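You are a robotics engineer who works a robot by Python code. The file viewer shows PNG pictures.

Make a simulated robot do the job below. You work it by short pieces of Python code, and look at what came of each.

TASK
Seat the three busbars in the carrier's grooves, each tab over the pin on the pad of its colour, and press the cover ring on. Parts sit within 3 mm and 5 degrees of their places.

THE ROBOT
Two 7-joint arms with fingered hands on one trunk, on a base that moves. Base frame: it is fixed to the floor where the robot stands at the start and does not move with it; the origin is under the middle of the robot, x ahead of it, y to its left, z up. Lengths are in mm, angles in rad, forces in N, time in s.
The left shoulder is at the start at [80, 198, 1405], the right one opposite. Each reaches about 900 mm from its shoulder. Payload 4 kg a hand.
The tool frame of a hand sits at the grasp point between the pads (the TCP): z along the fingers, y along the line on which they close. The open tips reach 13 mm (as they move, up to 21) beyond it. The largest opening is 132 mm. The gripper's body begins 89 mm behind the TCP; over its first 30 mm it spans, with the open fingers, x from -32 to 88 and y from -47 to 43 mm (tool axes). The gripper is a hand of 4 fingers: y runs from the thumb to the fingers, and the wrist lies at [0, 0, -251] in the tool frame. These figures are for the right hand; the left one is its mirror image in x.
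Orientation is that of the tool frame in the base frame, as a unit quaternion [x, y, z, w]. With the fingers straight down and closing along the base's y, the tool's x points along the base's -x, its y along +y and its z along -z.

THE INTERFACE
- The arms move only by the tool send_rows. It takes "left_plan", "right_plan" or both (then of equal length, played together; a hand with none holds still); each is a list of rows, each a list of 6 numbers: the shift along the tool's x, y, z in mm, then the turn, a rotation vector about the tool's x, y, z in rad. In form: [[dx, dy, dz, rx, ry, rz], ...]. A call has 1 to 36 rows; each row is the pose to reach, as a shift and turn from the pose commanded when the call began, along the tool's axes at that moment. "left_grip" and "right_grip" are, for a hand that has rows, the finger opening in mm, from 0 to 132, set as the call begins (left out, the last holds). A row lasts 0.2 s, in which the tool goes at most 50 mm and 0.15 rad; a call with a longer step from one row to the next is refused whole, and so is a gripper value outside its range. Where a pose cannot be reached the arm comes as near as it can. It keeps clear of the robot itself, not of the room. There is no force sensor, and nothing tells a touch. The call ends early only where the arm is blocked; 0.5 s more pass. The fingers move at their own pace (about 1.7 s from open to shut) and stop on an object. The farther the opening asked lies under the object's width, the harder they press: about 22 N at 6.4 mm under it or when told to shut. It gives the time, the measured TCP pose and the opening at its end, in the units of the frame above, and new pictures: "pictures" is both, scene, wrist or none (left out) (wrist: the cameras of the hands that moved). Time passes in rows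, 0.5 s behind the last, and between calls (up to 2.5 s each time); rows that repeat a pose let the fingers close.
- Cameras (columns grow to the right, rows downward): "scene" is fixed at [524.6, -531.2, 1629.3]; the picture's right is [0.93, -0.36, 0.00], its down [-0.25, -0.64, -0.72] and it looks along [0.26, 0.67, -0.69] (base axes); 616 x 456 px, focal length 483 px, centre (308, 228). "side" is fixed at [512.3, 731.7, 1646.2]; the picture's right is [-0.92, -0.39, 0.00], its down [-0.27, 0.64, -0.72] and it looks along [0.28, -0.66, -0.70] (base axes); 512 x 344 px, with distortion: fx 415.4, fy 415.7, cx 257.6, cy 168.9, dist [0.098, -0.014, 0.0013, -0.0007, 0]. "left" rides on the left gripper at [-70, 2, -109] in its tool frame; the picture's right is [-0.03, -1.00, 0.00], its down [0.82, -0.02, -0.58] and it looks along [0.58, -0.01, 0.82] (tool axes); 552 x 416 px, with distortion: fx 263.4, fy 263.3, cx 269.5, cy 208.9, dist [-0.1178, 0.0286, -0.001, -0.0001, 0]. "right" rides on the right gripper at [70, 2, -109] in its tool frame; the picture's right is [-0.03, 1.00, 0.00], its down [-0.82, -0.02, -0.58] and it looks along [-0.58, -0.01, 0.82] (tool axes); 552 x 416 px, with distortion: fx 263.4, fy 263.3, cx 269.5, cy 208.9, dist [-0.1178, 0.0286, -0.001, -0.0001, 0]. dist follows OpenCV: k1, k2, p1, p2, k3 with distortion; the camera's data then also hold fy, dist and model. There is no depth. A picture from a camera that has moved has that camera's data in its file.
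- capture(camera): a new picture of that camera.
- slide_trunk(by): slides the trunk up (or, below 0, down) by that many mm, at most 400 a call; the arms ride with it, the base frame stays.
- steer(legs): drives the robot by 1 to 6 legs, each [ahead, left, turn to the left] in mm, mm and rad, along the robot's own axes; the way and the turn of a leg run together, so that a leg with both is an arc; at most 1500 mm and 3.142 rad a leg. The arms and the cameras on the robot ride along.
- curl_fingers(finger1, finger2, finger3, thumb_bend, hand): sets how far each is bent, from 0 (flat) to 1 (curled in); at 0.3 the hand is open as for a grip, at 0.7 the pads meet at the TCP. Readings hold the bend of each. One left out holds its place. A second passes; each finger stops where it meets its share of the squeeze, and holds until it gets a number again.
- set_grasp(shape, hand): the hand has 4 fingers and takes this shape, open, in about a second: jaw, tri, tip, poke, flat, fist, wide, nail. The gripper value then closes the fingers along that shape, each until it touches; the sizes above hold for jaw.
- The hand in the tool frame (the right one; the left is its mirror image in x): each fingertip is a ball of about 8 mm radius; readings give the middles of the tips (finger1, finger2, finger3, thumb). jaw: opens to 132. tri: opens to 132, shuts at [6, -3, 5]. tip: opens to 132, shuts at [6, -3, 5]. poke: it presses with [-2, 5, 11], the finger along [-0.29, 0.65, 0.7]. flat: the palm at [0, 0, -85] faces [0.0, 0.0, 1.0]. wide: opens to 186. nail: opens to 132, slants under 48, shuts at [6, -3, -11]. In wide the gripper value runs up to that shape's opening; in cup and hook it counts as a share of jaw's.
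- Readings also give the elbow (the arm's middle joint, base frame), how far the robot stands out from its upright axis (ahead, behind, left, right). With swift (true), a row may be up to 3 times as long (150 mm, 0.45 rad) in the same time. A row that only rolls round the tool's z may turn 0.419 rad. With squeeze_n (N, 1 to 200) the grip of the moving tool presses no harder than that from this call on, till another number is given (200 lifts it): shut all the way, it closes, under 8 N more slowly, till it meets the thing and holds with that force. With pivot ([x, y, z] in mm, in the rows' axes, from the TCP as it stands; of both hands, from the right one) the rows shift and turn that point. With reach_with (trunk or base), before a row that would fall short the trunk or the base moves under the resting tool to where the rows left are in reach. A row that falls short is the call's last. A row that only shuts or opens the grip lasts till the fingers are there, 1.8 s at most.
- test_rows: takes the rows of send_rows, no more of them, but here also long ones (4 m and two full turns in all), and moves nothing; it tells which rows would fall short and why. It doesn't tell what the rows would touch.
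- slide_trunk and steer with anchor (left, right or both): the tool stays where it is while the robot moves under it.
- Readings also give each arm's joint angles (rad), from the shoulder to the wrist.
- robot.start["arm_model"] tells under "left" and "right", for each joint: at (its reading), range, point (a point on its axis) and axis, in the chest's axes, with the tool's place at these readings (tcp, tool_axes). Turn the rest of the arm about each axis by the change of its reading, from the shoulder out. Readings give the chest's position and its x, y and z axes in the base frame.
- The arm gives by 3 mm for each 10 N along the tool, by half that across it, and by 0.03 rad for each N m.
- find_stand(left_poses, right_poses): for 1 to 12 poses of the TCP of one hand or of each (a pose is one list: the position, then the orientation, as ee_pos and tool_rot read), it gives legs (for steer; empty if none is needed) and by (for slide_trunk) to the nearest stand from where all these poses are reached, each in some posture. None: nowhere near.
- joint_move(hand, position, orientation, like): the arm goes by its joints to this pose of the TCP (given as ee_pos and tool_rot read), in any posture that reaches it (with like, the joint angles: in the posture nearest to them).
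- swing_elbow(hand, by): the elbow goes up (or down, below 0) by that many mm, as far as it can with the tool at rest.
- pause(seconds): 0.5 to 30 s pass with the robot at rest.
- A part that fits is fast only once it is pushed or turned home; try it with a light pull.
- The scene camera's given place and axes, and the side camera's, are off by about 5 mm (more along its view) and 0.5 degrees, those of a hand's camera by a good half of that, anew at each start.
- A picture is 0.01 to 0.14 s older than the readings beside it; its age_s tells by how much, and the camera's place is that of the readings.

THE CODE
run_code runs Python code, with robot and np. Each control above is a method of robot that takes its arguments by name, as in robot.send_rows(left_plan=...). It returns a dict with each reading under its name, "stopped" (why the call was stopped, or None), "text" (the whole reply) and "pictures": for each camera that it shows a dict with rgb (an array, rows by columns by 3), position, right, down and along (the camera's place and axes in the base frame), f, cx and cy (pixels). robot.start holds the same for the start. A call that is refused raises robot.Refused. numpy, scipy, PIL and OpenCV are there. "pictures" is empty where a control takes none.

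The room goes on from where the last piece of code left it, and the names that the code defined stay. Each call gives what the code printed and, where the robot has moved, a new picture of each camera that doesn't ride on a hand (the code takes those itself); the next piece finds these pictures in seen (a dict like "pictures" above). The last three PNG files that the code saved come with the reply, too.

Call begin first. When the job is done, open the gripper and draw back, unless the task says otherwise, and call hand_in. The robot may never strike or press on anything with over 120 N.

Request:
begin()

```text
The code runs in /workdir/runs/start0.
t: 0.0
left_ee_pos: [522.9, 362.2, 986.0]
left_tool_rot: [0.0, 1.0, 0.0, 0.0]
left_gripper_width: 131.9
left_shape: jaw
left_bend: [0.3, 0.3, 0.3, 0.3]
left_fingertips: [[-18.2, 73.6, 4.5], [17.8, 73.6, 4.5], [17.9, -73.6, 5.2], [-18.5, -73.9, 5.3]]
left_joint angles: [0.354, 0.377, 0.195, 1.489, 1.283, -2.848, 2.499]
left_elbow: [252.2, 258.3, 1128.6]
right_ee_pos: [488.0, -195.1, 986.3]
right_tool_rot: [0.0, 1.0, 0.001, 0.0]
right_gripper_width: 132.1
right_shape: jaw
right_bend: [0.3, 0.3, 0.3, 0.3]
right_fingertips: [[18.7, 74.3, 5.0], [-18.2, 73.7, 4.9], [-18.0, -73.5, 5.1], [18.6, -74.4, 4.9]]
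right_joint angles: [-0.003, -0.068, 0.724, 1.407, 1.847, 2.861, 0.279]
right_elbow: [200.2, -197.2, 1125.1]
trunk travel left (down, up): [-815.0, 25.0]
robot x, y, heading: [1.3, 2.3, -0.006]
stands out: [618.0, 275.0, 445.0, 278.0]
chest position: [3.1, 0.6, 1404.3]
chest axes: [[1.0, 0.0, -0.0024], [0.0, 1.0, -0.0005], [0.0024, 0.0005, 1.0]]
at 0 s; pictures: scene, side
```

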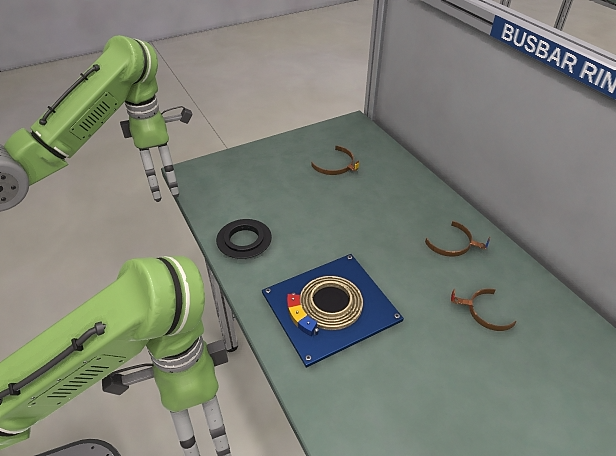

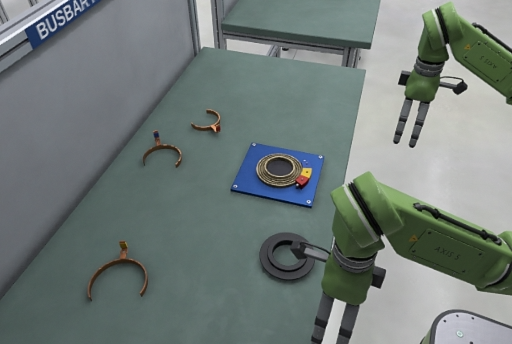

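```python
import cv2, json
from PIL import Image
s=robot.start
print(s.keys())
for k,v in s['pictures'].items():
    print(k,{a:(b if a!='rgb' else b.shape) for a,b in v.items()})
print(s['arm_model'])
def save(img,name,scale=1,box=None):
    if box is not None:
        img=img[box[1]:box[3],box[0]:box[2]]
    im=Image.fromarray(np.ascontiguousarray(img))
    if scale!=1: im=im.resize((int(im.width*scale),int(im.height*scale)),Image.BICUBIC)
    im.save(name)
save(s['pictures']['scene']['rgb'],'a.png',3,(200,120,540,380))
save(s['pictures']['side']['rgb'],'b.png',4,(70,90,340,320))
```

```text
dict_keys(['stopped', 'text', 't', 'left_ee_pos', 'left_tool_rot', 'left_gripper_width', 'left_shape', 'left_bend', 'left_fingertips', 'left_joint angles', 'left_elbow', 'right_ee_pos', 'right_tool_rot', 'right_gripper_width', 'right_shape', 'right_bend', 'right_fingertips', 'right_joint angles', 'right_elbow', 'trunk travel left (down, up)', 'robot x, y, heading', 'stands out', 'chest position', 'chest axes', 'pictures', 'arm_model'])
scene {'position': array([ 524.6, -531.2, 1629.3]), 'right': array([ 0.9311, -0.3648,  0.    ]), 'down': array([-0.2524, -0.6442, -0.722 ]), 'along': array([ 0.2634,  0.6723, -0.6919]), 'f': 483.1, 'cx': 308.0, 'cy': 228.0, 'age_s': 0.017, 'rgb': (456, 616, 3)}
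right {'position': array([ 419.9, -192.9, 1095.2]), 'right': array([ 0.0262,  0.9997, -0.0013]), 'down': array([ 0.8161, -0.0206,  0.5775]), 'along': array([ 0.5773, -0.0162, -0.8163]), 'f': 263.4, 'cx': 269.5, 'cy': 208.9, 'fy': 263.3, 'dist': array([-1.178e-01,  2.860e-02, -1.000e-03, -1.000e-04,  0.000e+00]), 'model': 'radial', 'age_s': 0.031, 'rgb': (416, 552, 3)}
left {'position': array([ 594.3,  362.7, 1095.7]), 'right': array([ 2.470e-02, -9.997e-01,  1.000e-04]), 'down': array([-0.816 , -0.0201,  0.5777]), 'along': array([-0.5775, -0.0144, -0.8163]), 'f': 263.4, 'cx': 269.5, 'cy': 208.9, 'fy': 263.3, 'dist': array([-1.178e-01,  2.860e-02, -1.000e-03, -1.000e-04,  0.000e+00]), 'model': 'radial', 'age_s': 0.042, 'rgb': (416, 552, 3)}
side {'position': array([ 512.3,  731.7, 1646.2]), 'right': array([-0.9225, -0.386 ,  0.    ]), 'down': array([-0.2683,  0.6413, -0.7188]), 'along': array([ 0.2775, -0.6631, -0.6952]), 'f': 415.4, 'cx': 257.6, 'cy': 168.9, 'fy': 415.7, 'dist': array([ 0.098 , -0.014 ,  0.0013, -0.0007,  0.    ]), 'model': 'radial', 'age_s': 0.033, 'rgb': (344, 512, 3)}
{'left': {'at': [0.355, 0.37647, 0.19548, 1.48824, 1.28299, -2.84803, 2.49896], 'range': [[-1.8675, 1.8675], [-1.15192, 2.16421], [-0.45379, 1.65806], [0.03491, 2.56563], [-2.86234, 2.86234], [-2.86234, 2.86234], [-3.00197, 3.00197]], 'point': [[76.3, 196.8, 100.5], [76.6, 196.8, 0.4], [134.8, 218.4, -155.6], [248.8, 260.6, -277.0], [345.4, 296.4, -262.7], [516.9, 360.0, -164.7], [517.3, 360.1, -234.7]], 'axis': [[-0.0024, -0.0005, 1.0], [0.3476, -0.9377, 0.0004], [0.3476, -0.9377, 0.0004], [0.3476, -0.9377, 0.0004], [-0.8264, -0.3065, -0.4723], [-0.6958, -0.5198, 0.4957], [-0.0051, -0.0017, 1.0]], 'slides': [False, False, False, False, False, False, False], 'tcp': [518.2, 360.4, -416.0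], 'tool_axes': [[-1.0, 0.0001, -0.0051], [0.0001, 1.0, 0.0017], [0.0051, 0.0017, -1.0]]}, 'right': {'at': [-0.00401, -0.06877, 0.72501, 1.40639, 1.84603, 2.86112, 0.27943], 'range': [[-1.8675, 1.8675], [-1.15192, 2.16421], [-0.45379, 1.65806], [0.03491, 2.56563], [-2.86234, 2.86234], [-2.86234, 2.86234], [-3.00197, 3.00197]], 'point': [[76.3, -198.3, 100.3], [76.6, -198.2, 0.2], [65.4, -198.2, -167.3], [196.7, -197.6, -278.1], [299.8, -197.2, -263.5], [482.4, -196.5, -165.1], [482.7, -196.4, -235.1]], 'axis': [[0.0024, 0.0005, -1.0], [0.0041, -1.0, -0.0005], [0.0041, -1.0, -0.0005], [0.0041, -1.0, -0.0005], [0.8803, 0.0034, 0.4744], [0.8347, 0.239, -0.4962], [0.0045, 0.0007, -1.0]], 'slides': [False, False, False, False, False, False, False], 'tcp': [483.5, -196.3, -416.4], 'tool_axes': [[-1.0, 0.0001, -0.0045], [0.0001, 1.0, 0.0007], [0.0045, 0.0007, -1.0]]}}
at 0 s; pictures: a.png, b.png
```

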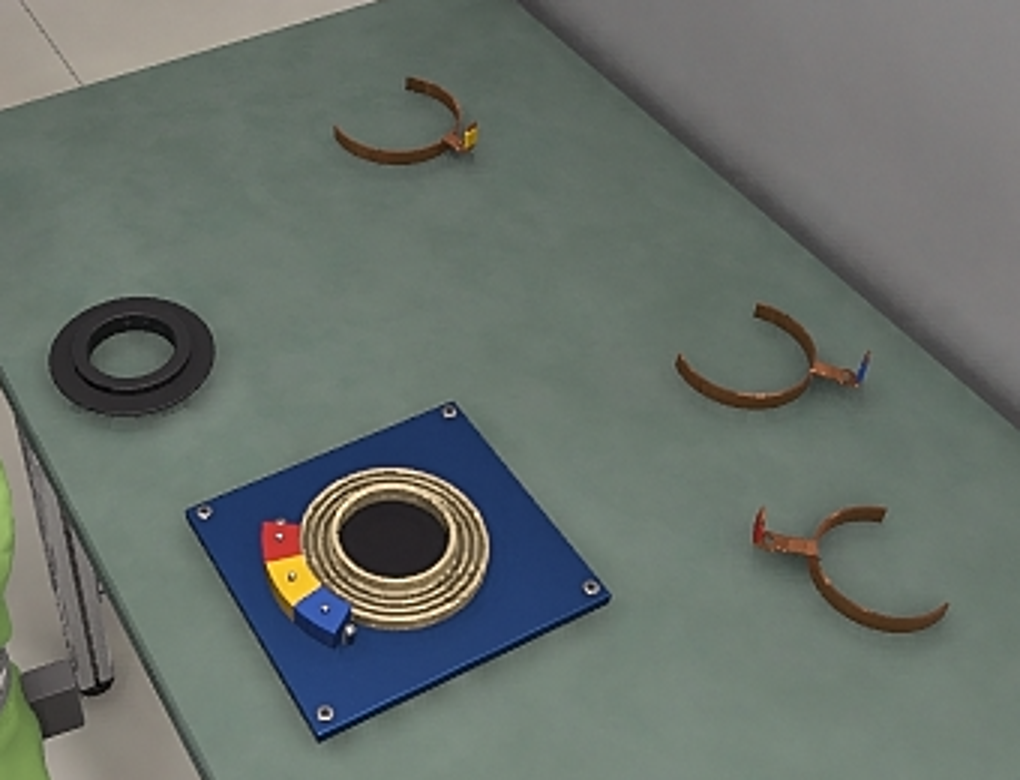

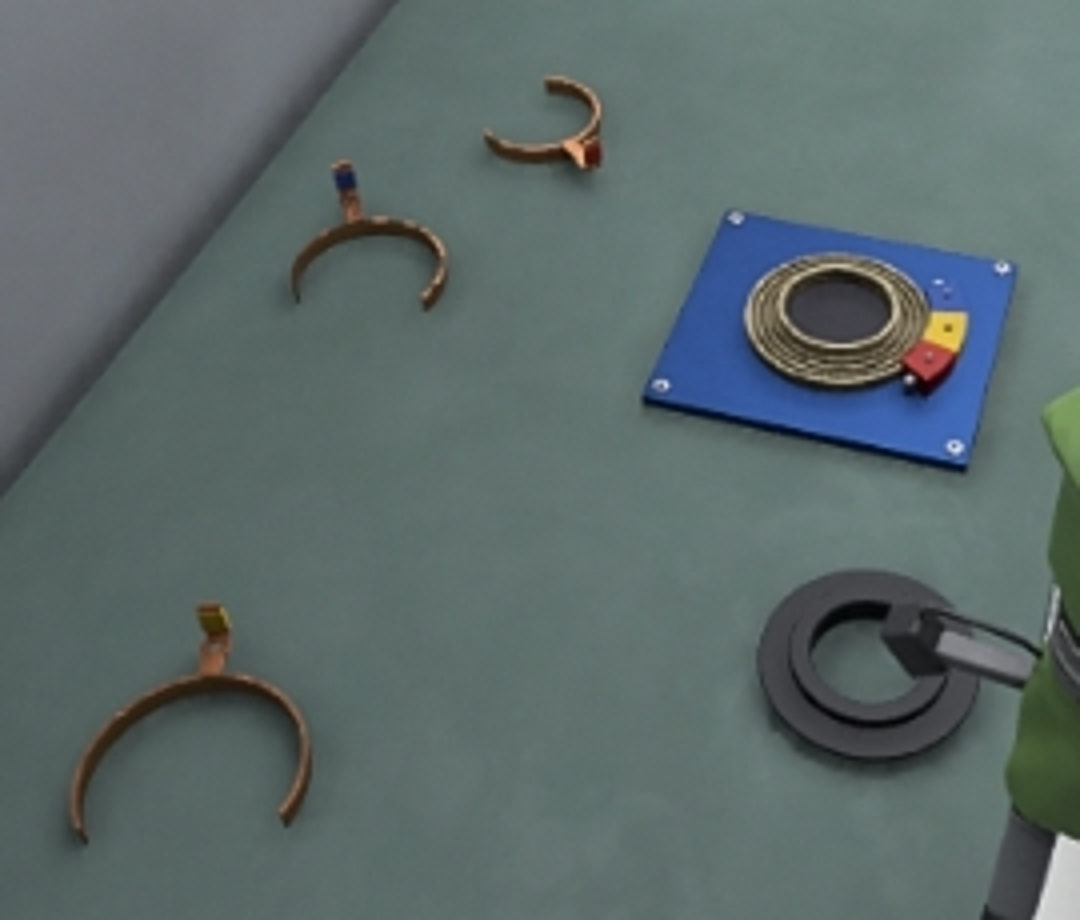

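```python
from scipy.spatial.transform import Rotation as Rot
from scipy.optimize import least_squares
np.set_printoptions(precision=2,suppress=True,linewidth=150)
def Kd(c):
    K=np.array([[c['f'],0,c['cx']],[0,c.get('fy',c['f']),c['cy']],[0,0,1.]])
    d=np.array(c.get('dist',np.zeros(5)),float)
    return K,d
def Rc(c):
    R=np.array([c['right'],c['down'],c['along']],float).T
    u,_,vt=np.linalg.svd(R); return u@vt
def ray(c,uv):
    K,d=Kd(c)
    p=cv2.undistortPointsIter(np.array(uv,float).reshape(-1,1,2),K,d,None,None,(3,50,1e-9)).reshape(-1,2)
    v=np.c_[p,np.ones(len(p))]@Rc(c).T
    return v/np.linalg.norm(v,axis=1,keepdims=True)
def proj(c,P):
    K,d=Kd(c)
    P=np.array(P,float).reshape(-1,3)
    Q=(P-np.array(c['position']))@Rc(c)
    x=Q[:,0]/Q[:,2];y=Q[:,1]/Q[:,2]
    r2=x*x+y*y; k=1+d[0]*r2+d[1]*r2*r2+d[4]*r2**3
    xd=x*k+2*d[2]*x*y+d[3]*(r2+2*x*x); yd=y*k+d[2]*(r2+2*y*y)+2*d[3]*x*y
    return np.c_[K[0,0]*xd+K[0,2],K[1,1]*yd+K[1,2]]
def onz(c,uv,z):
    v=ray(c,uv); p=np.array(c['position'])
    return p+v*((z-p[2])/v[:,2])[:,None]
def tri(obs):
    A=np.zeros((3,3));b=np.zeros(3)
    for c,uv in obs:
        v=ray(c,uv)[0];M=np.eye(3)-np.outer(v,v);A+=M;b+=M@np.array(c['position'])
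    P=np.linalg.solve(A,b)
    return P,[np.round(proj(c,P)[0]-np.array(uv),1) for c,uv in obs]
sc=s['pictures']['scene'];sd=s['pictures']['side']
A=lambda x,y:(200+(x+.5)/3-.5,120+(y+.5)/3-.5)
B=lambda x,y:(70+(x+.5)/4-.5,90+(y+.5)/4-.5)
for n,a,b in [('screw1',(204,512),(954,446)),('screw2',(449,411),(661,385)),('screw3',(590,587),(736,217)),('screw4',(325,713),(1002,267)),
 ('ypin',(291,576),(947,327)),('rpin',(279,535),(928,357)),('bpin',(325,608),(947,293)),('ring',(132,347),(868,655)),
 ('yflag',(471,135),(213,620)),('bflag',(863,370),(345,180)),('rflag',(760,527),(593,153)),
 ('yend1',(337,135),(287,818)),('yend2',(409,85),(80,835)),('bend1',(681,362),(427,300)),('bend2',(758,311),(296,295)),('rend1',(884,514),(488,138)),('rend2',(945,610),(548,84))]:
    print(n,*tri([(sc,A(*a)),(sd,B(*b))]))
save(s['pictures']['left']['rgb'],'a.png',1)
save(s['pictures']['right']['rgb'],'b.png',1)
```

```text
screw1 [665.07  58.22 881.51] [array([-2.5,  1.1]), array([-2. , -0.9])]
screw2 [852.47  80.24 881.95] [array([-2.2,  1.3]), array([-1.8, -1.1])]
screw3 [871.79 -88.19 882.45] [array([-2.1,  1.3]), array([-1.4, -0.9])]
screw4 [ 684.52 -109.79  881.83] [array([-2.8,  1.3]), array([-1.8, -0.8])]
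ypin [696.58 -22.7  898.43] [array([-2.4,  1.1]), array([-1.7, -0.8])]
rpin [699.65   8.79 899.63] [array([-2.6,  1.2]), array([-2., -1.])]
bpin [706.81 -52.85 898.95] [array([-2.7,  1.3]), array([-1.8, -0.9])]
ring [662.57 222.41 883.33] [array([-2.5,  1. ]), array([-2.4, -1.2])]
yflag [994.62 345.19 899.14] [array([-1.9,  1.5]), array([-2.3, -1.6])]
bflag [1135.05   -3.37  896.98] [array([-1.7,  1.4]), array([-1.2, -1.1])]
rflag [987.12 -96.6  898.64] [array([-2. ,  1.4]), array([-1.3, -1. ])]
yend1 [902.79 418.54 874.2 ] [array([-1.8,  1.2]), array([-2.4, -1.5])]
yend2 [991.44 463.75 875.02] [array([-1.6,  1.2]), array([-2.3, -1.6])]
bend1 [1031.97   65.3   878.18] [array([-1.9,  1.4]), array([-1.5, -1.2])]
bend2 [1116.54   92.66  875.97] [array([-1.8,  1.4]), array([-1.5, -1.2])]
rend1 [1081.02 -105.45  878.36] [array([-2.3,  1.7]), array([-1.4, -1.2])]
rend2 [1069.86 -181.85  878.85] [array([-2. ,  1.4]), array([-1.1, -1. ])]
at 0 s; pictures: a.png, b.png
```

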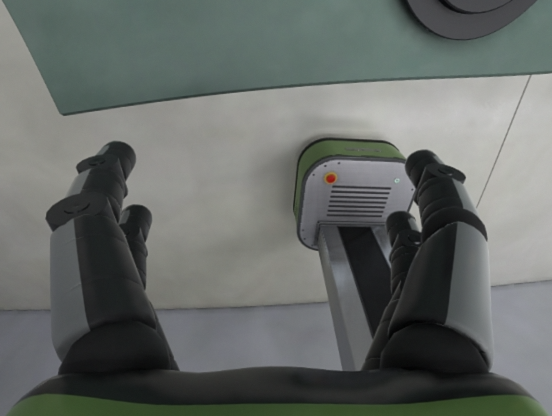

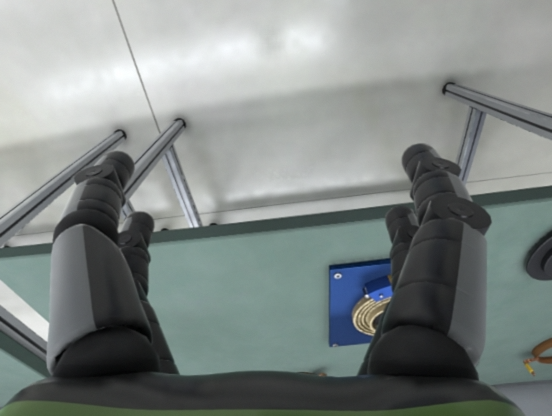

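```python
print(onz(sc,[(172,165),(306,455),(240,315),(360,111),(615,328)],870))
st={'r':s}
def upd(r):
    if r is not None and 'right_ee_pos' in r: st['r']=r
    if r.get('stopped'): print('STOPPED',r['stopped'])
    return r
def pose(h):
    r=st['r']; return np.array(r[h+'_ee_pos'],float),Rot.from_quat(r[h+'_tool_rot'])
def Rdown(yaw_deg,tx=0,ty=0):
    # fingers down; yaw 0 = start orientation (tool y along +y); then tilts about the tool's x, y
    return Rot.from_euler('z',yaw_deg,degrees=True)*Rot.from_quat([0,1,0,0])*Rot.from_euler('xy',[tx,ty],degrees=True)
def rows_to(h,pos,R,step=40,astep=0.13,base=None):
    p0,R0=pose(h) if base is None else base
    d=R0.inv().apply(np.array(pos,float)-p0); rv=(R0.inv()*R).as_rotvec()
    n=max(1,int(np.ceil(max(np.linalg.norm(d)/step,np.linalg.norm(rv)/astep))))
    return [list(map(float,np.r_[d*(i+1)/n,rv*(i+1)/n])) for i in range(n)]
def move(h,pos,R=None,grip=None,step=35,astep=0.12,hold=0,pics=None,**kw):
    if R is None: R=pose(h)[1]
    rows=rows_to(h,pos,R,step,astep); rows+= [rows[-1]]*hold
    assert len(rows)<=36,len(rows)
    a={h+'_plan':rows}
    if grip is not None: a[h+'_grip']=grip
    if pics: a['pictures']=pics
    a.update(kw)
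    r=upd(robot.send_rows(**a))
    p,Rm=pose(h)
    print(h,'at',p,'err',p-np.array(pos),'rot err deg',np.degrees((Rm*R.inv()).as_rotvec()),'w',r[h+'_gripper_width'])
    return r
def test(h,pos,R):
    r=robot.test_rows(**{h+'_plan':rows_to(h,pos,R,step=100,astep=0.3)})
    print(r['text'])
def q(R): return list(map(float,R.as_quat()))
print(robot.find_stand(right_poses=[[1135,-3,930]+q(Rdown(37)),[987,-96,930]+q(Rdown(50)),[700,-22,930]+q(Rdown(96)),[700,-22,1050]+q(Rdown(96))])['text'])
print(robot.find_stand(right_poses=[[1135,-3,930]+q(Rdown(37)),[987,-96,930]+q(Rdown(50)),[700,-22,930]+q(Rdown(96)),[700,-22,1050]+q(Rdown(96)),[995,345,930]+q(Rdown(27))])['text'])
```

```text
[[ 568.03  559.96  870.  ]
 [ 628.38 -257.95  870.  ]
 [ 604.86   30.12  870.  ]
 [1148.37  627.56  870.  ]
 [1249.15 -254.05  870.  ]]
legs: [[600.0, -75.0, 0.0], [0.0, 0.0, 0.262]]
by: 0.0
legs: None
by: None
at 0 s; pictures: scene, side
```

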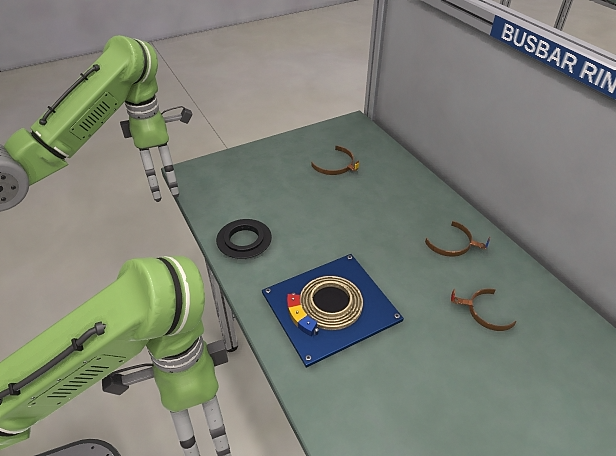

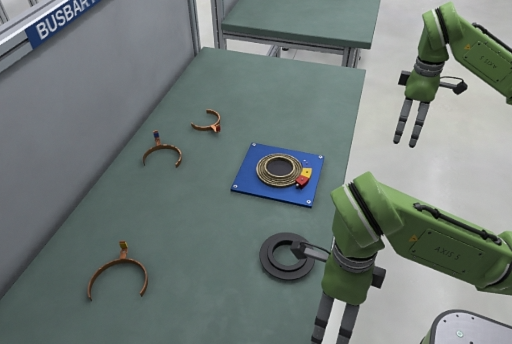

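```python
lc=s['pictures']['left']
for z in (200,250,300,350):
    print(z,onz(lc,[(318,225),(388,225),(330,160),(400,165),(300,245)],z).round(0).tolist())
save(lc['rgb'],'a.png',4,(270,120,450,400))
save(s['pictures']['right']['rgb'],'b.png',2)
print(robot.find_stand(right_poses=[[1135,-3,930]+q(Rdown(37))])['text'])
print(robot.find_stand(left_poses=[[1135,-3,930]+q(Rdown(37))])['text'])
print(robot.find_stand(left_poses=[[995,345,930]+q(Rdown(27))])['text'])
print(robot.find_stand(right_poses=[[987,-96,930]+q(Rdown(50))])['text'])
```

```text
200 [[-121.0, 133.0, 200.0], [-115.0, -185.0, 200.0], [189.0, 128.0, 200.0], [179.0, -148.0, 200.0], [-241.0, 201.0, 200.0]]
250 [[-81.0, 145.0, 250.0], [-75.0, -154.0, 250.0], [211.0, 141.0, 250.0], [202.0, -120.0, 250.0], [-194.0, 210.0, 250.0]]
300 [[-41.0, 158.0, 300.0], [-36.0, -124.0, 300.0], [234.0, 154.0, 300.0], [225.0, -91.0, 300.0], [-148.0, 219.0, 300.0]]
350 [[-1.0, 171.0, 350.0], [4.0, -93.0, 350.0], [257.0, 167.0, 350.0], [248.0, -63.0, 350.0], [-101.0, 228.0, 350.0]]
legs: [[600.0, 150.0, 0.0]]
by: 0.0
legs: [[600.0, -150.0, 0.0]]
by: 0.0
legs: [[450.0, 150.0, 0.0]]
by: 0.0
legs: [[450.0, 75.0, 0.0]]
by: 0.0
at 0 s; pictures: scene, side, a.png, b.png
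```

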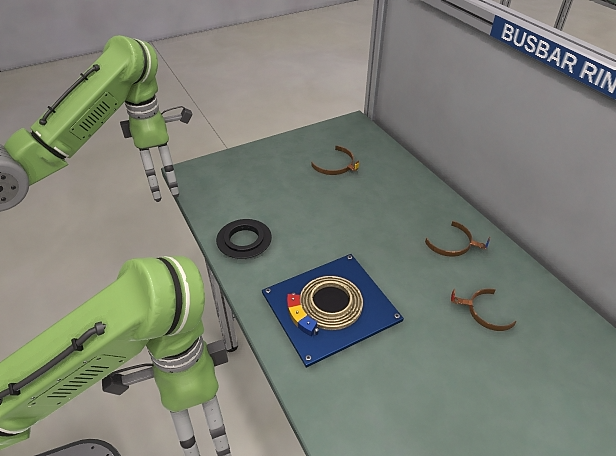

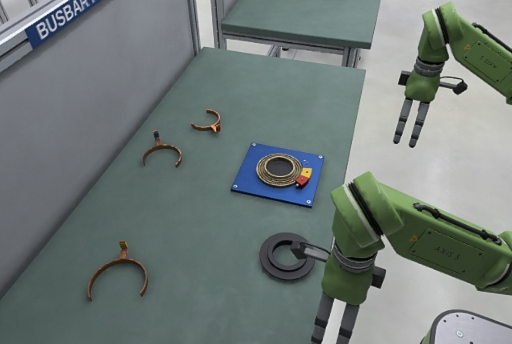

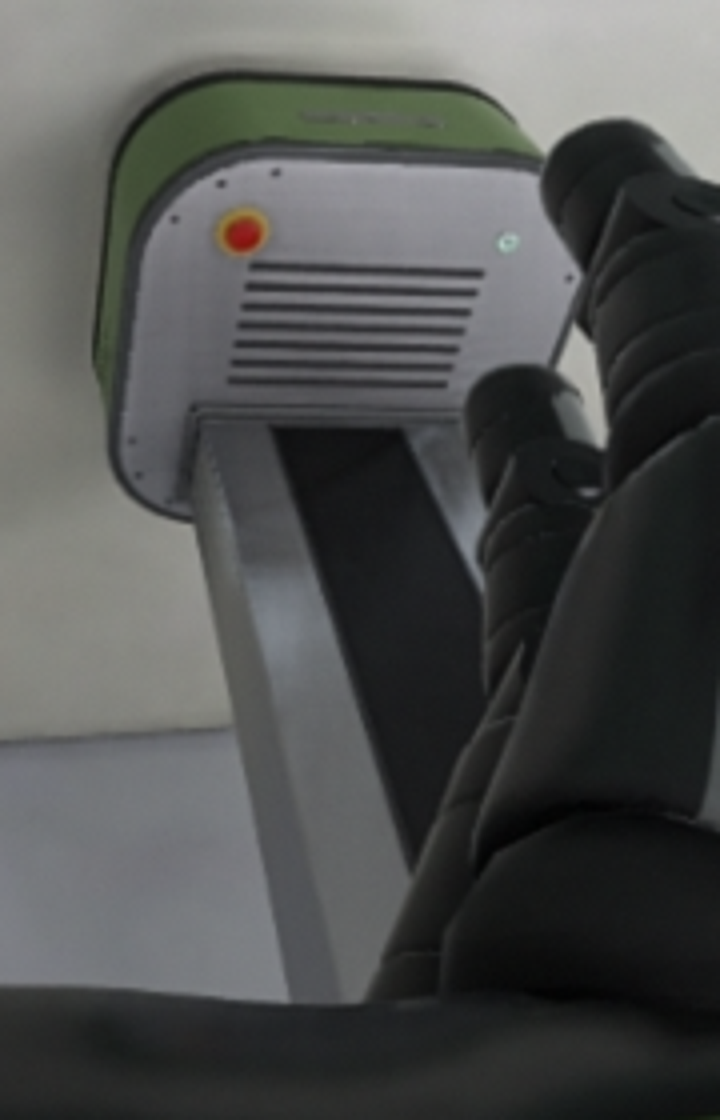

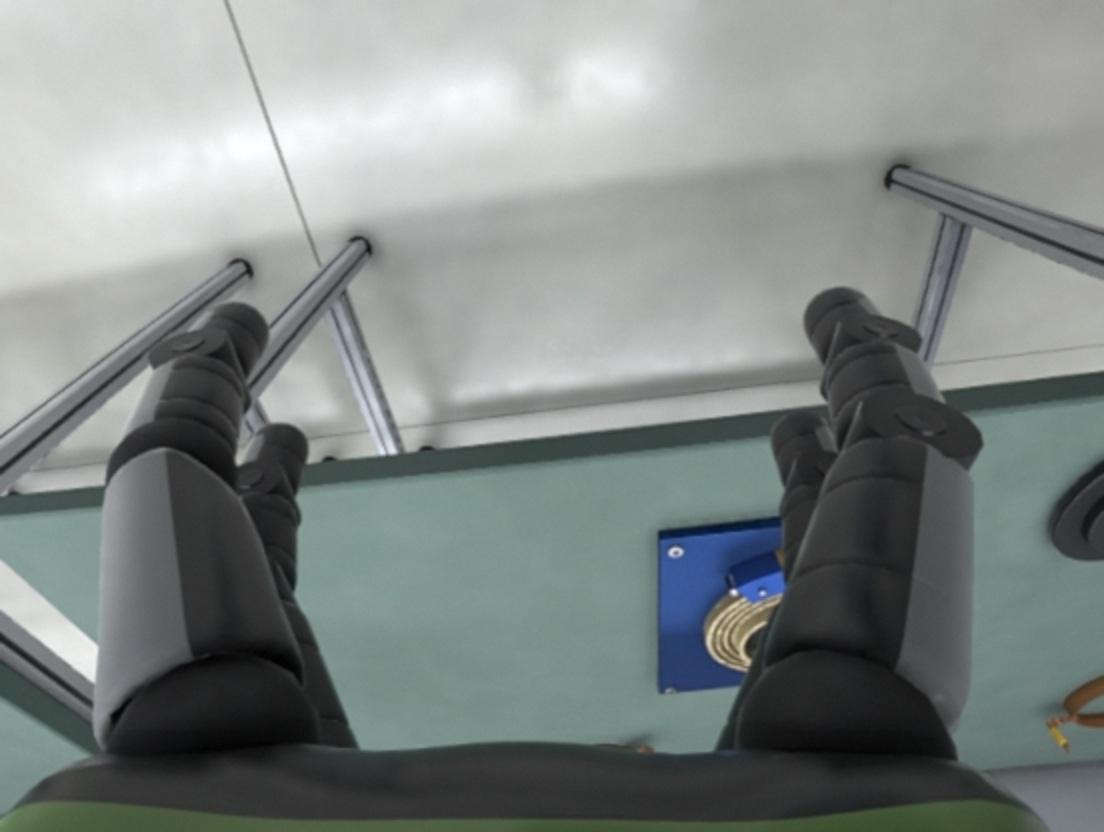

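```python
r=upd(robot.steer(legs=[[210,0,0]]));print(r['text'])
for sh in ('tri','nail','tip'):
    r=upd(robot.set_grasp(shape=sh,hand='right'));print(sh,r['right_fingertips'],r['right_gripper_width'])
    for g in (30,0):
        r=upd(robot.send_rows(right_plan=[[0]*6]*2,right_grip=g,pictures='wrist'))
        print(sh,g,r['right_fingertips'],r['right_gripper_width'],r['right_bend'])
    save(r['pictures']['right']['rgb'],sh+'.png',1.5)
```

```text
t: 2.5
left_ee_pos: [735.3, 359.4, 985.0]
left_tool_rot: [0.0, 1.0, 0.0, -0.001]
left_gripper_width: 131.9
left_shape: jaw
left_bend: [0.3, 0.3, 0.3, 0.3]
left_fingertips: [[-18.2, 73.6, 4.5], [17.8, 73.6, 4.5], [17.9, -73.6, 5.2], [-18.5, -73.9, 5.3]]
left_joint angles: [0.354, 0.377, 0.195, 1.487, 1.285, -2.85, 2.499]
left_elbow: [462.3, 262.4, 1130.0]
right_ee_pos: [700.9, -194.7, 987.9]
right_tool_rot: [0.0, 1.0, 0.0, -0.001]
right_gripper_width: 132.1
right_shape: jaw
right_bend: [0.3, 0.3, 0.3, 0.3]
right_fingertips: [[18.7, 74.3, 5.0], [-18.2, 73.7, 4.9], [-18.0, -73.5, 5.1], [18.6, -74.4, 4.9]]
right_joint angles: [-0.003, -0.072, 0.731, 1.403, 1.843, 2.864, 0.276]
right_elbow: [411.1, -195.8, 1128.1]
trunk travel left (down, up): [-815.0, 25.0]
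robot x, y, heading: [214.1, 3.6, -0.001]
stands out: [619.0, 275.0, 445.0, 278.0]
chest position: [217.0, 1.2, 1404.1]
chest axes: [[1.0, 0.0, -0.0039], [0.0, 1.0, -0.0005], [0.0039, 0.0005, 1.0]]
tri [[18.7, 74.3, 5.0], [-18.2, 73.7, 4.9], [-18.0, -73.5, 5.1], [18.6, -74.4, 4.9]] 132.1
tri 30 [[18.2, 23.4, 5.6], [-18.6, 23.3, 4.3], [-17.6, -22.8, 4.9], [18.3, -22.5, 6.2]] 29.9 [0.61, 0.61, 0.61, 0.61]
tri 0 [[17.8, 6.5, 5.3], [-18.5, 4.8, 4.0], [-18.7, -4.7, 3.8], [17.5, -3.6, 3.7]] 0.1 [0.71, 0.71, 0.71, 0.7]
nail [[18.2, 70.4, 7.8], [-19.2, 67.3, 7.8], [-17.6, -66.9, 7.9], [17.9, -69.8, 6.4]] 120.7
nail 30 [[18.3, 22.8, -11.4], [-18.2, 22.9, -11.4], [-18.0, -23.2, -10.4], [18.0, -22.7, -10.7]] 30.3 [0.65, 0.66, 0.66, 0.51]
nail 0 [[18.3, 4.2, -11.2], [-18.4, 6.5, -10.6], [-17.5, -5.3, -10.8], [18.0, -6.3, -11.3]] 0.0 [0.77, 0.76, 0.76, 0.86]
tip [[18.2, 71.5, 5.2], [-17.1, 71.2, 5.1], [-17.8, -70.1, 6.1], [18.2, -72.5, 6.3]] 126.1
tip 30 [[17.0, 21.9, 5.1], [-18.0, 23.8, 5.3], [-17.9, -23.2, 4.9], [18.4, -22.9, 6.1]] 28.9 [0.61, 0.61, 0.61, 0.62]
tip 0 [[17.8, 5.6, 4.0], [-17.7, 5.1, 3.8], [-17.8, -5.1, 4.8], [18.1, -4.2, 5.2]] 0.0 [0.71, 0.71, 0.71, 0.7]
at 19 s; pictures: scene, side, tri.png, nail.png, tip.png
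```

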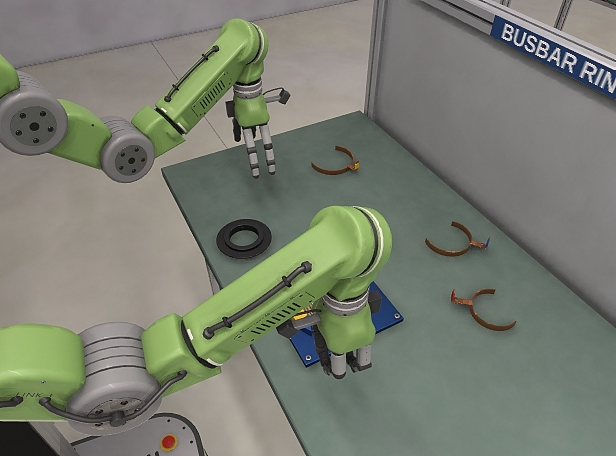

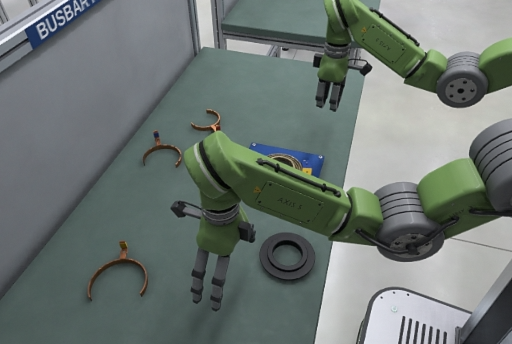

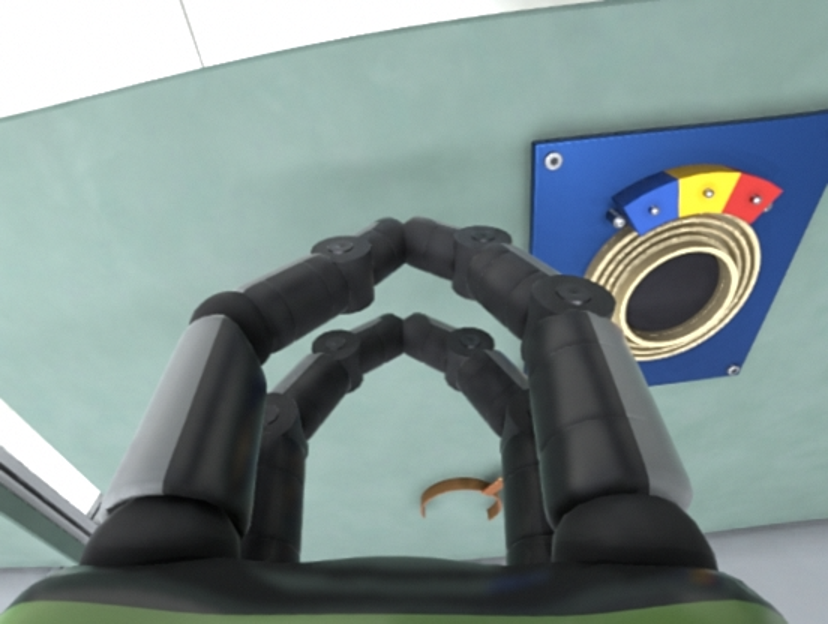

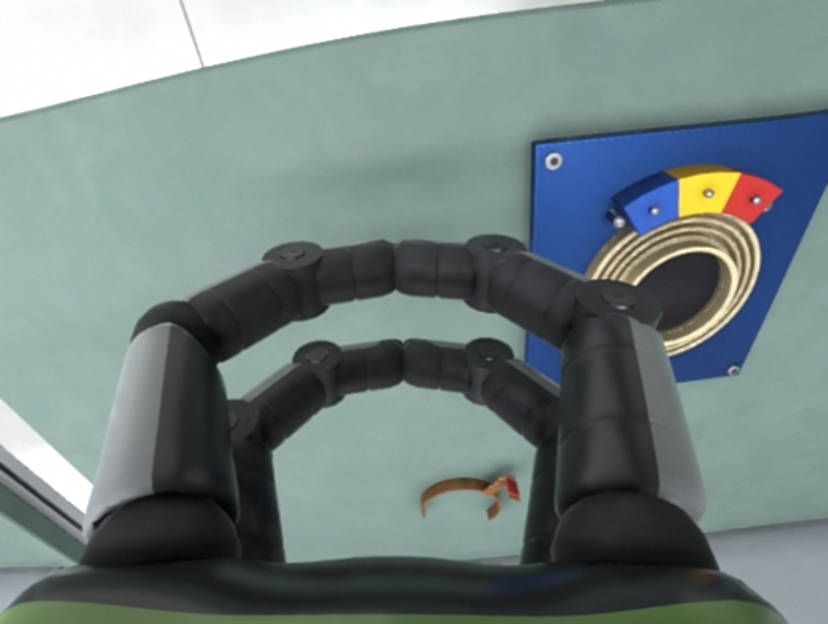

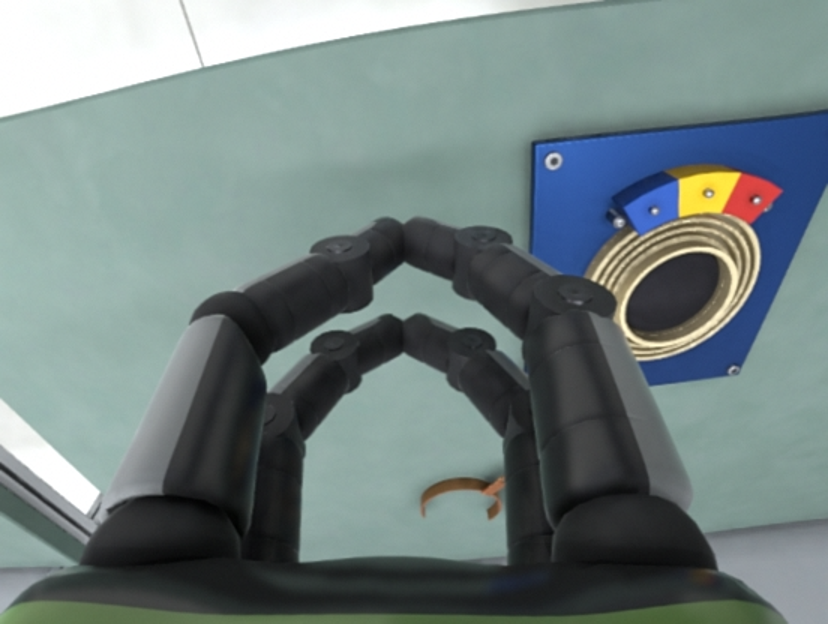

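```python
r=upd(robot.set_grasp(shape='jaw',hand='right'))
views={}
def snap(h,name,scale=2,box=None,file=None):
    r=robot.capture(camera=h)
    c=r['pictures'][h] if 'pictures' in r else r
    if 'right_ee_pos' in r: upd(r)
    c=dict(c); 
    if h in('left','right'): c['tcp']=pose(h); c['hand']=h; c['tips']=np.array(st['r'][h+'_fingertips'])
    views[name]=c
    save(c['rgb'],(file or name)+'.png',scale,box)
    return c
move('right',[790,-15,965],Rdown(0),grip=132)
c=snap('right','c1')
print({k:v for k,v in c.items() if k!='rgb'})
print(st['r']['text'])
```

```text
right at [790.1 -15.9 964.2] err [ 0.1 -0.9 -0.8] rot err deg [-0.11  0.    0.  ] w 131.3
{'position': array([ 721.5,  -13.6, 1072.9]), 'right': array([ 0.03,  1.  , -0.  ]), 'down': array([ 0.82, -0.02,  0.58]), 'along': array([ 0.58, -0.02, -0.82]), 'f': 263.4, 'cx': 269.5, 'cy': 208.9, 'fy': 263.3, 'dist': array([-0.12,  0.03, -0.  , -0.  ,  0.  ]), 'model': 'radial', 'age_s': 0.035, 'tcp': (array([790.1, -15.9, 964.2]), Rotation.from_matrix(array([[-1.,  0.,  0.],
                            [ 0.,  1., -0.],
                            [-0., -0., -1.]]))), 'hand': 'right', 'tips': array([[ 18.7,  73.7,   4.5],
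       [-18.1,  72.8,   5.3],
       [-18.3, -73.1,   5. ],
       [ 18. , -73.7,   4.7]])}
t: 22.5
left_ee_pos: [733.2, 361.0, 985.7]
left_tool_rot: [0.0, 1.0, 0.0, -0.001]
left_gripper_width: 131.9
left_shape: jaw
left_bend: [0.3, 0.3, 0.3, 0.3]
left_fingertips: [[-18.2, 73.6, 4.5], [17.8, 73.6, 4.5], [17.9, -73.6, 5.2], [-18.5, -73.9, 5.3]]
left_joint angles: [0.356, 0.384, 0.173, 1.497, 1.26, -2.822, 2.475]
left_elbow: [459.2, 260.8, 1131.8]
right_ee_pos: [790.1, -15.9, 964.2]
right_tool_rot: [0.0, 1.0, -0.001, 0.0]
right_gripper_width: 131.3
right_shape: jaw
right_bend: [0.3, 0.3, 0.3, 0.3]
right_fingertips: [[18.7, 73.7, 4.5], [-18.1, 72.8, 5.3], [-18.3, -73.1, 5.0], [18.0, -73.7, 4.7]]
right_joint angles: [-0.351, 0.503, 0.281, 1.066, 2.269, 2.346, 1.049]
right_elbow: [505.5, -118.3, 1168.7]
right joints allow a turn about the tool's z of: [1.92, -4.189]
trunk travel left (down, up): [-815.0, 25.0]
robot x, y, heading: [213.9, 3.6, -0.001]
stands out: [638.0, 275.0, 446.0, 283.0]
chest position: [214.8, 1.0, 1408.0]
chest axes: [[1.0, 0.0001, -0.0031], [-0.0001, 1.0, -0.0013], [0.0031, 0.0013, 1.0]]
at 23 s; pictures: scene, side, c1.png
```

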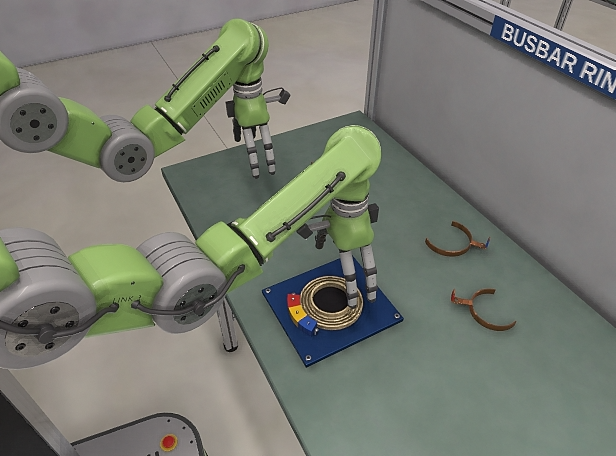

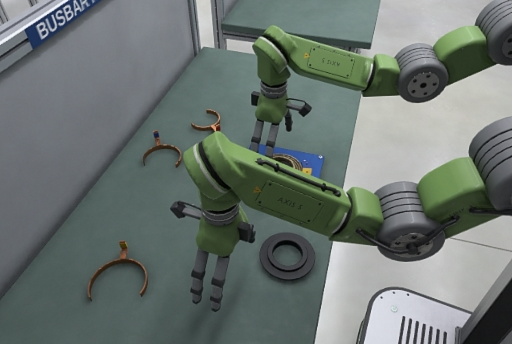

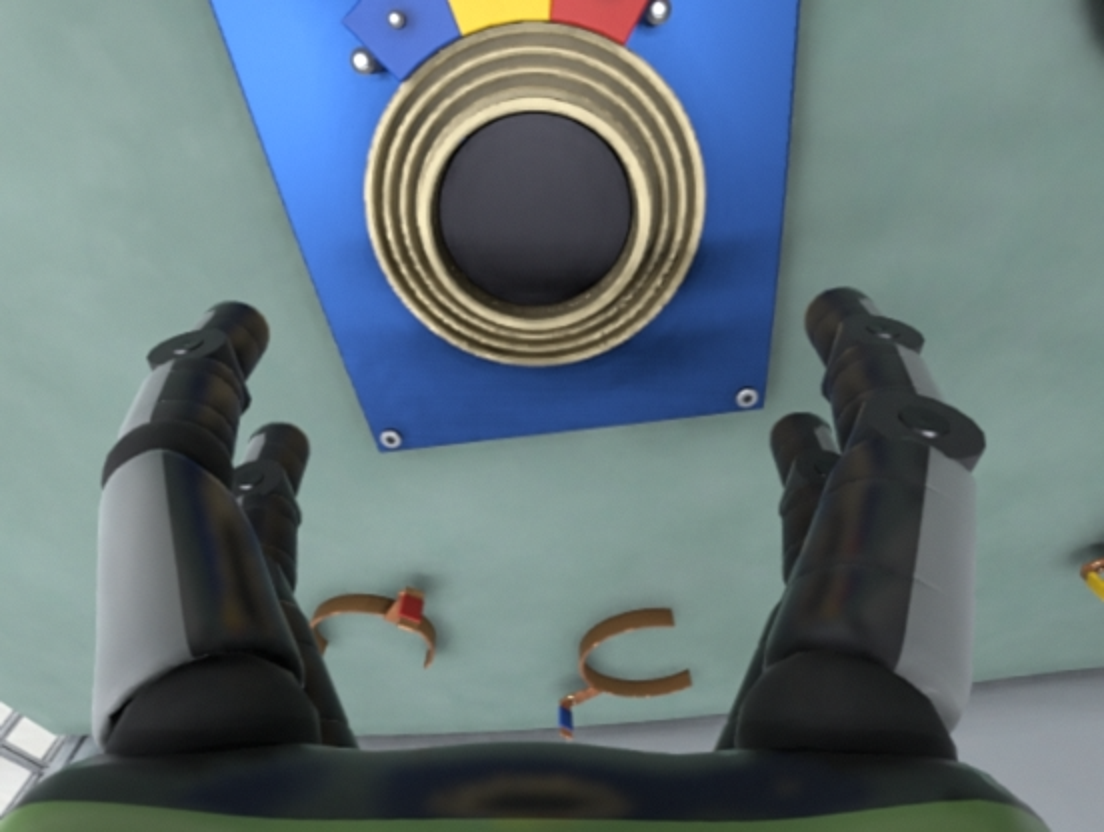

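```python
move('right',[725,-15,940],Rdown(0))
c=snap('right','c2',4,(130,0,410,260))
move('right',[740,-15,940],Rdown(90))
c=snap('right','c3',4,(130,0,410,260))
move('right',[740,30,940],Rdown(90))
c=snap('right','c4',4,(130,0,410,260))
print(st['r']['right_joint angles'])
```

```text
right at [724.5 -15.5 940.3] err [-0.5 -0.5  0.3] rot err deg [-0.11  0.    0.  ] w 131.3
right at [739.3 -13.5 939.5] err [-0.7  1.5 -0.5] rot err deg [ 0.41 -0.08  0.  ] w 131.3
right at [741.2  31.2 939. ] err [ 1.2  1.2 -1. ] rot err deg [-0.24  0.41 -0.16] w 131.3
[-0.468, 0.319, 0.466, 1.023, 2.314, 2.279, -0.358]
at 28 s; pictures: scene, side, c2.png, c3.png, c4.png
```

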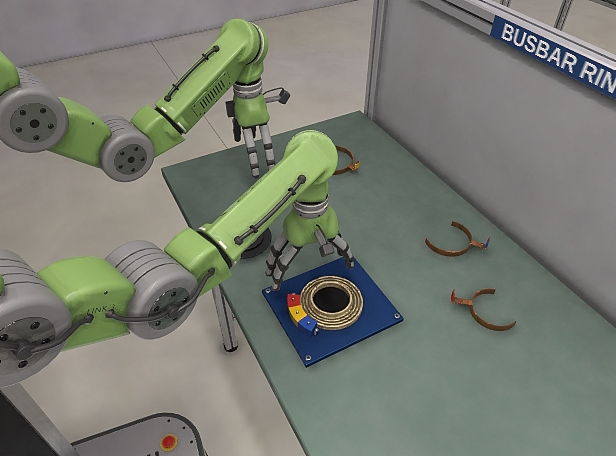

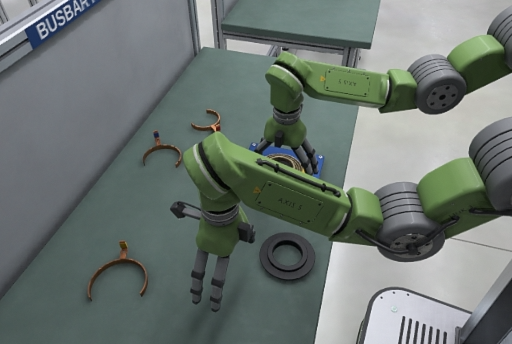

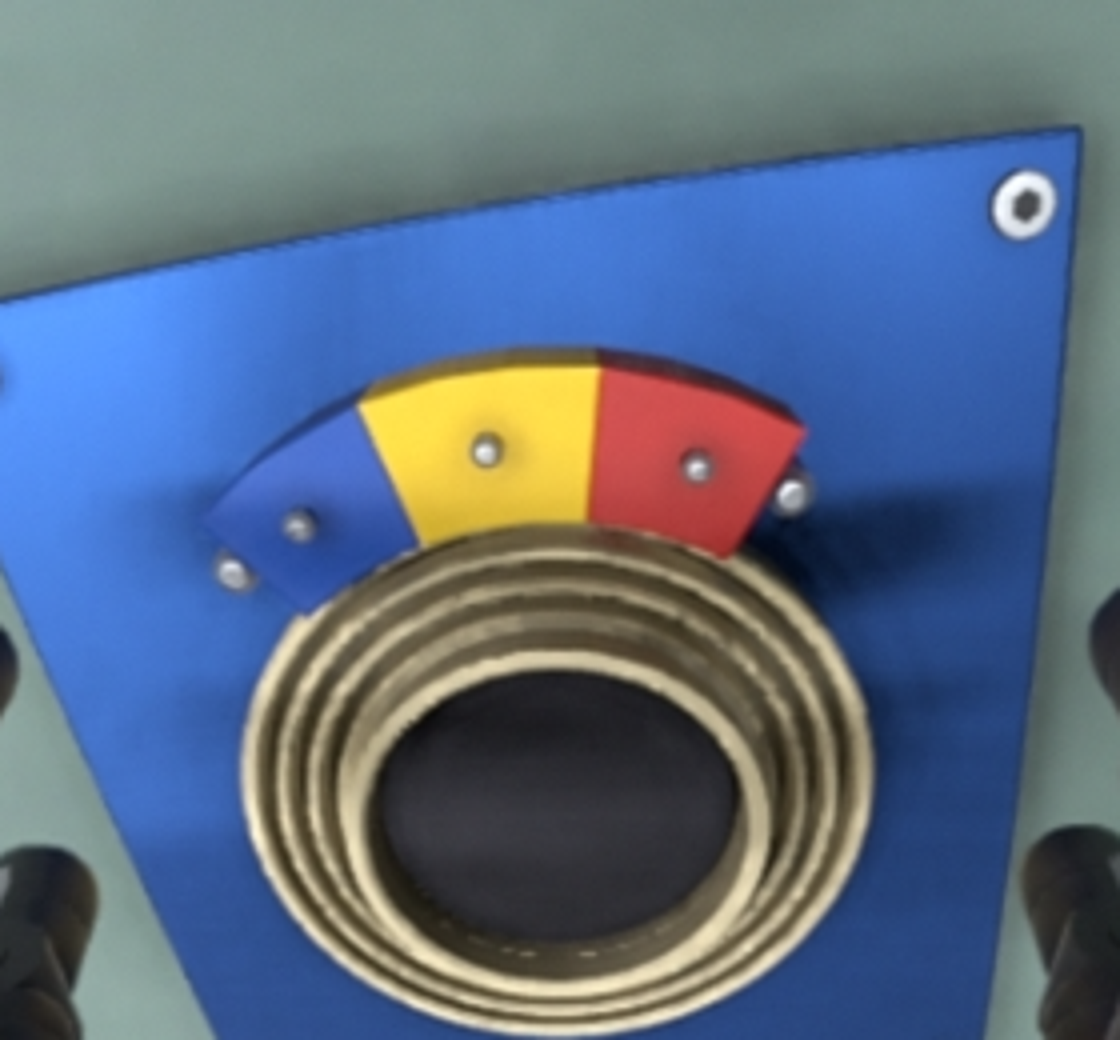

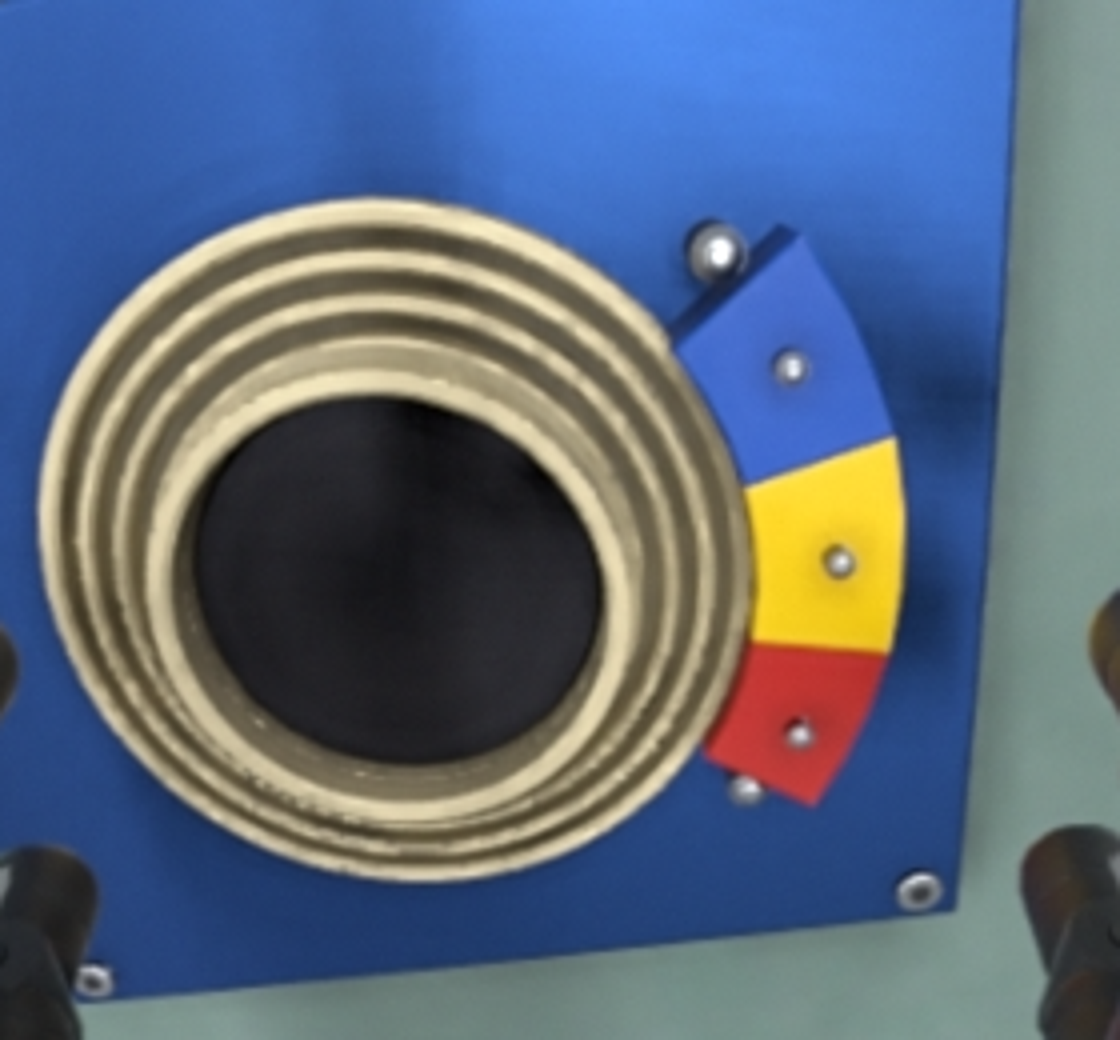

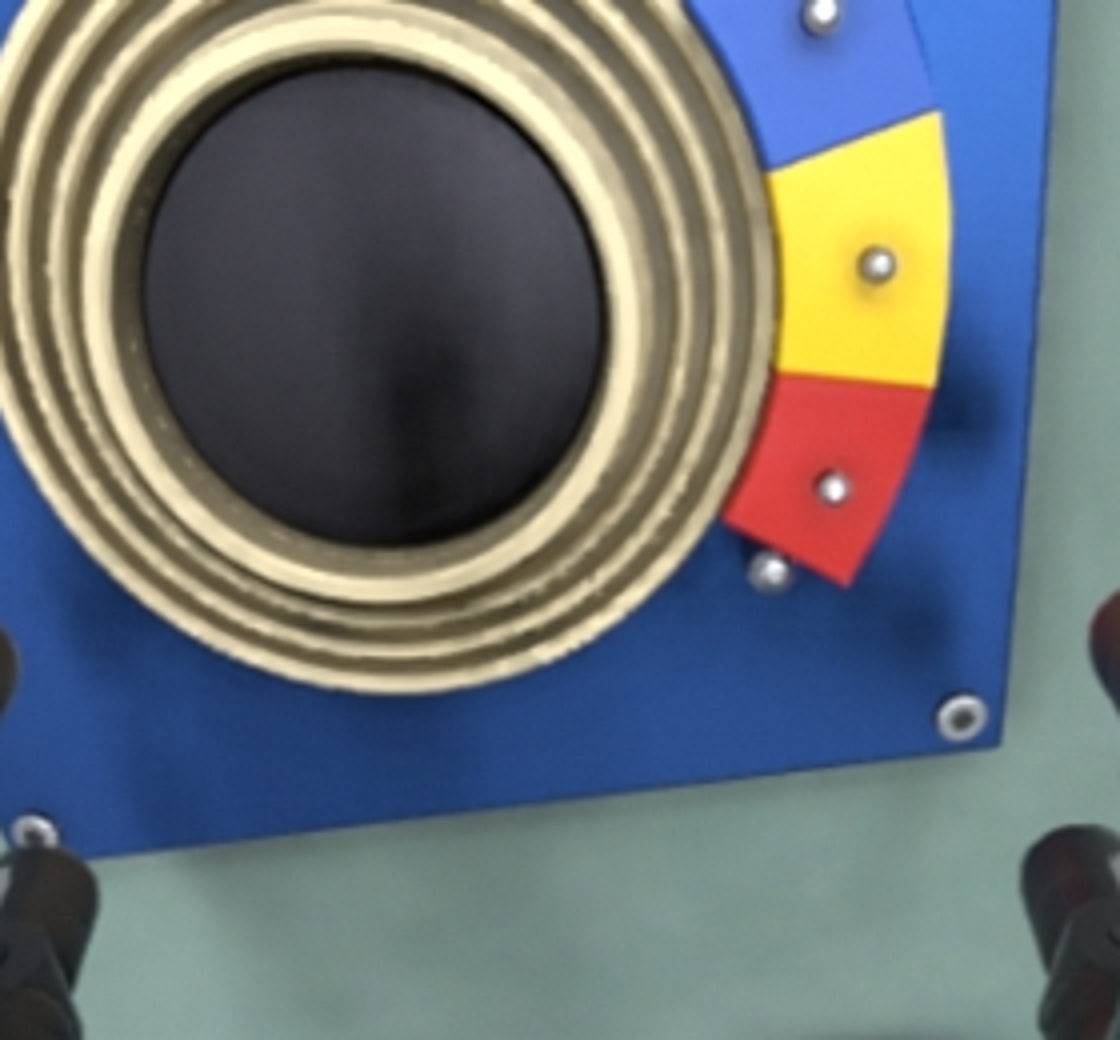

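```python
move('right',[760,-15,965],Rdown(140))
c=snap('right','c5',3,(100,0,450,300))
move('right',[740,-15,965],Rdown(40))
move('right',[740,-15,965],Rdown(-50))
c=snap('right','c6',3,(100,0,450,300))
move('right',[750,-15,965],Rdown(-90))
c=snap('right','c7',3,(100,0,450,300))
print(st['r']['right_joint angles'])
```

```text
right at [759.3 -16.8 966.2] err [-0.7 -1.8  1.2] rot err deg [0.15 0.07 0.48] w 131.3
right at [739.3 -15.9 965.4] err [-0.7 -0.9  0.4] rot err deg [-0.28 -0.23 -0.48] w 131.3
right at [741.6 -13.4 964.8] err [ 1.6  1.6 -0.2] rot err deg [0.26 0.01 0.31] w 131.3
right at [749.6 -14.1 964.9] err [-0.4  0.9 -0.1] rot err deg [-0.08  0.08 -0.32] w 131.3
[-0.379, 0.433, 0.157, 1.367, 2.114, 2.552, 2.501]
at 39 s; pictures: scene, side, c5.png, c6.png, c7.png
```

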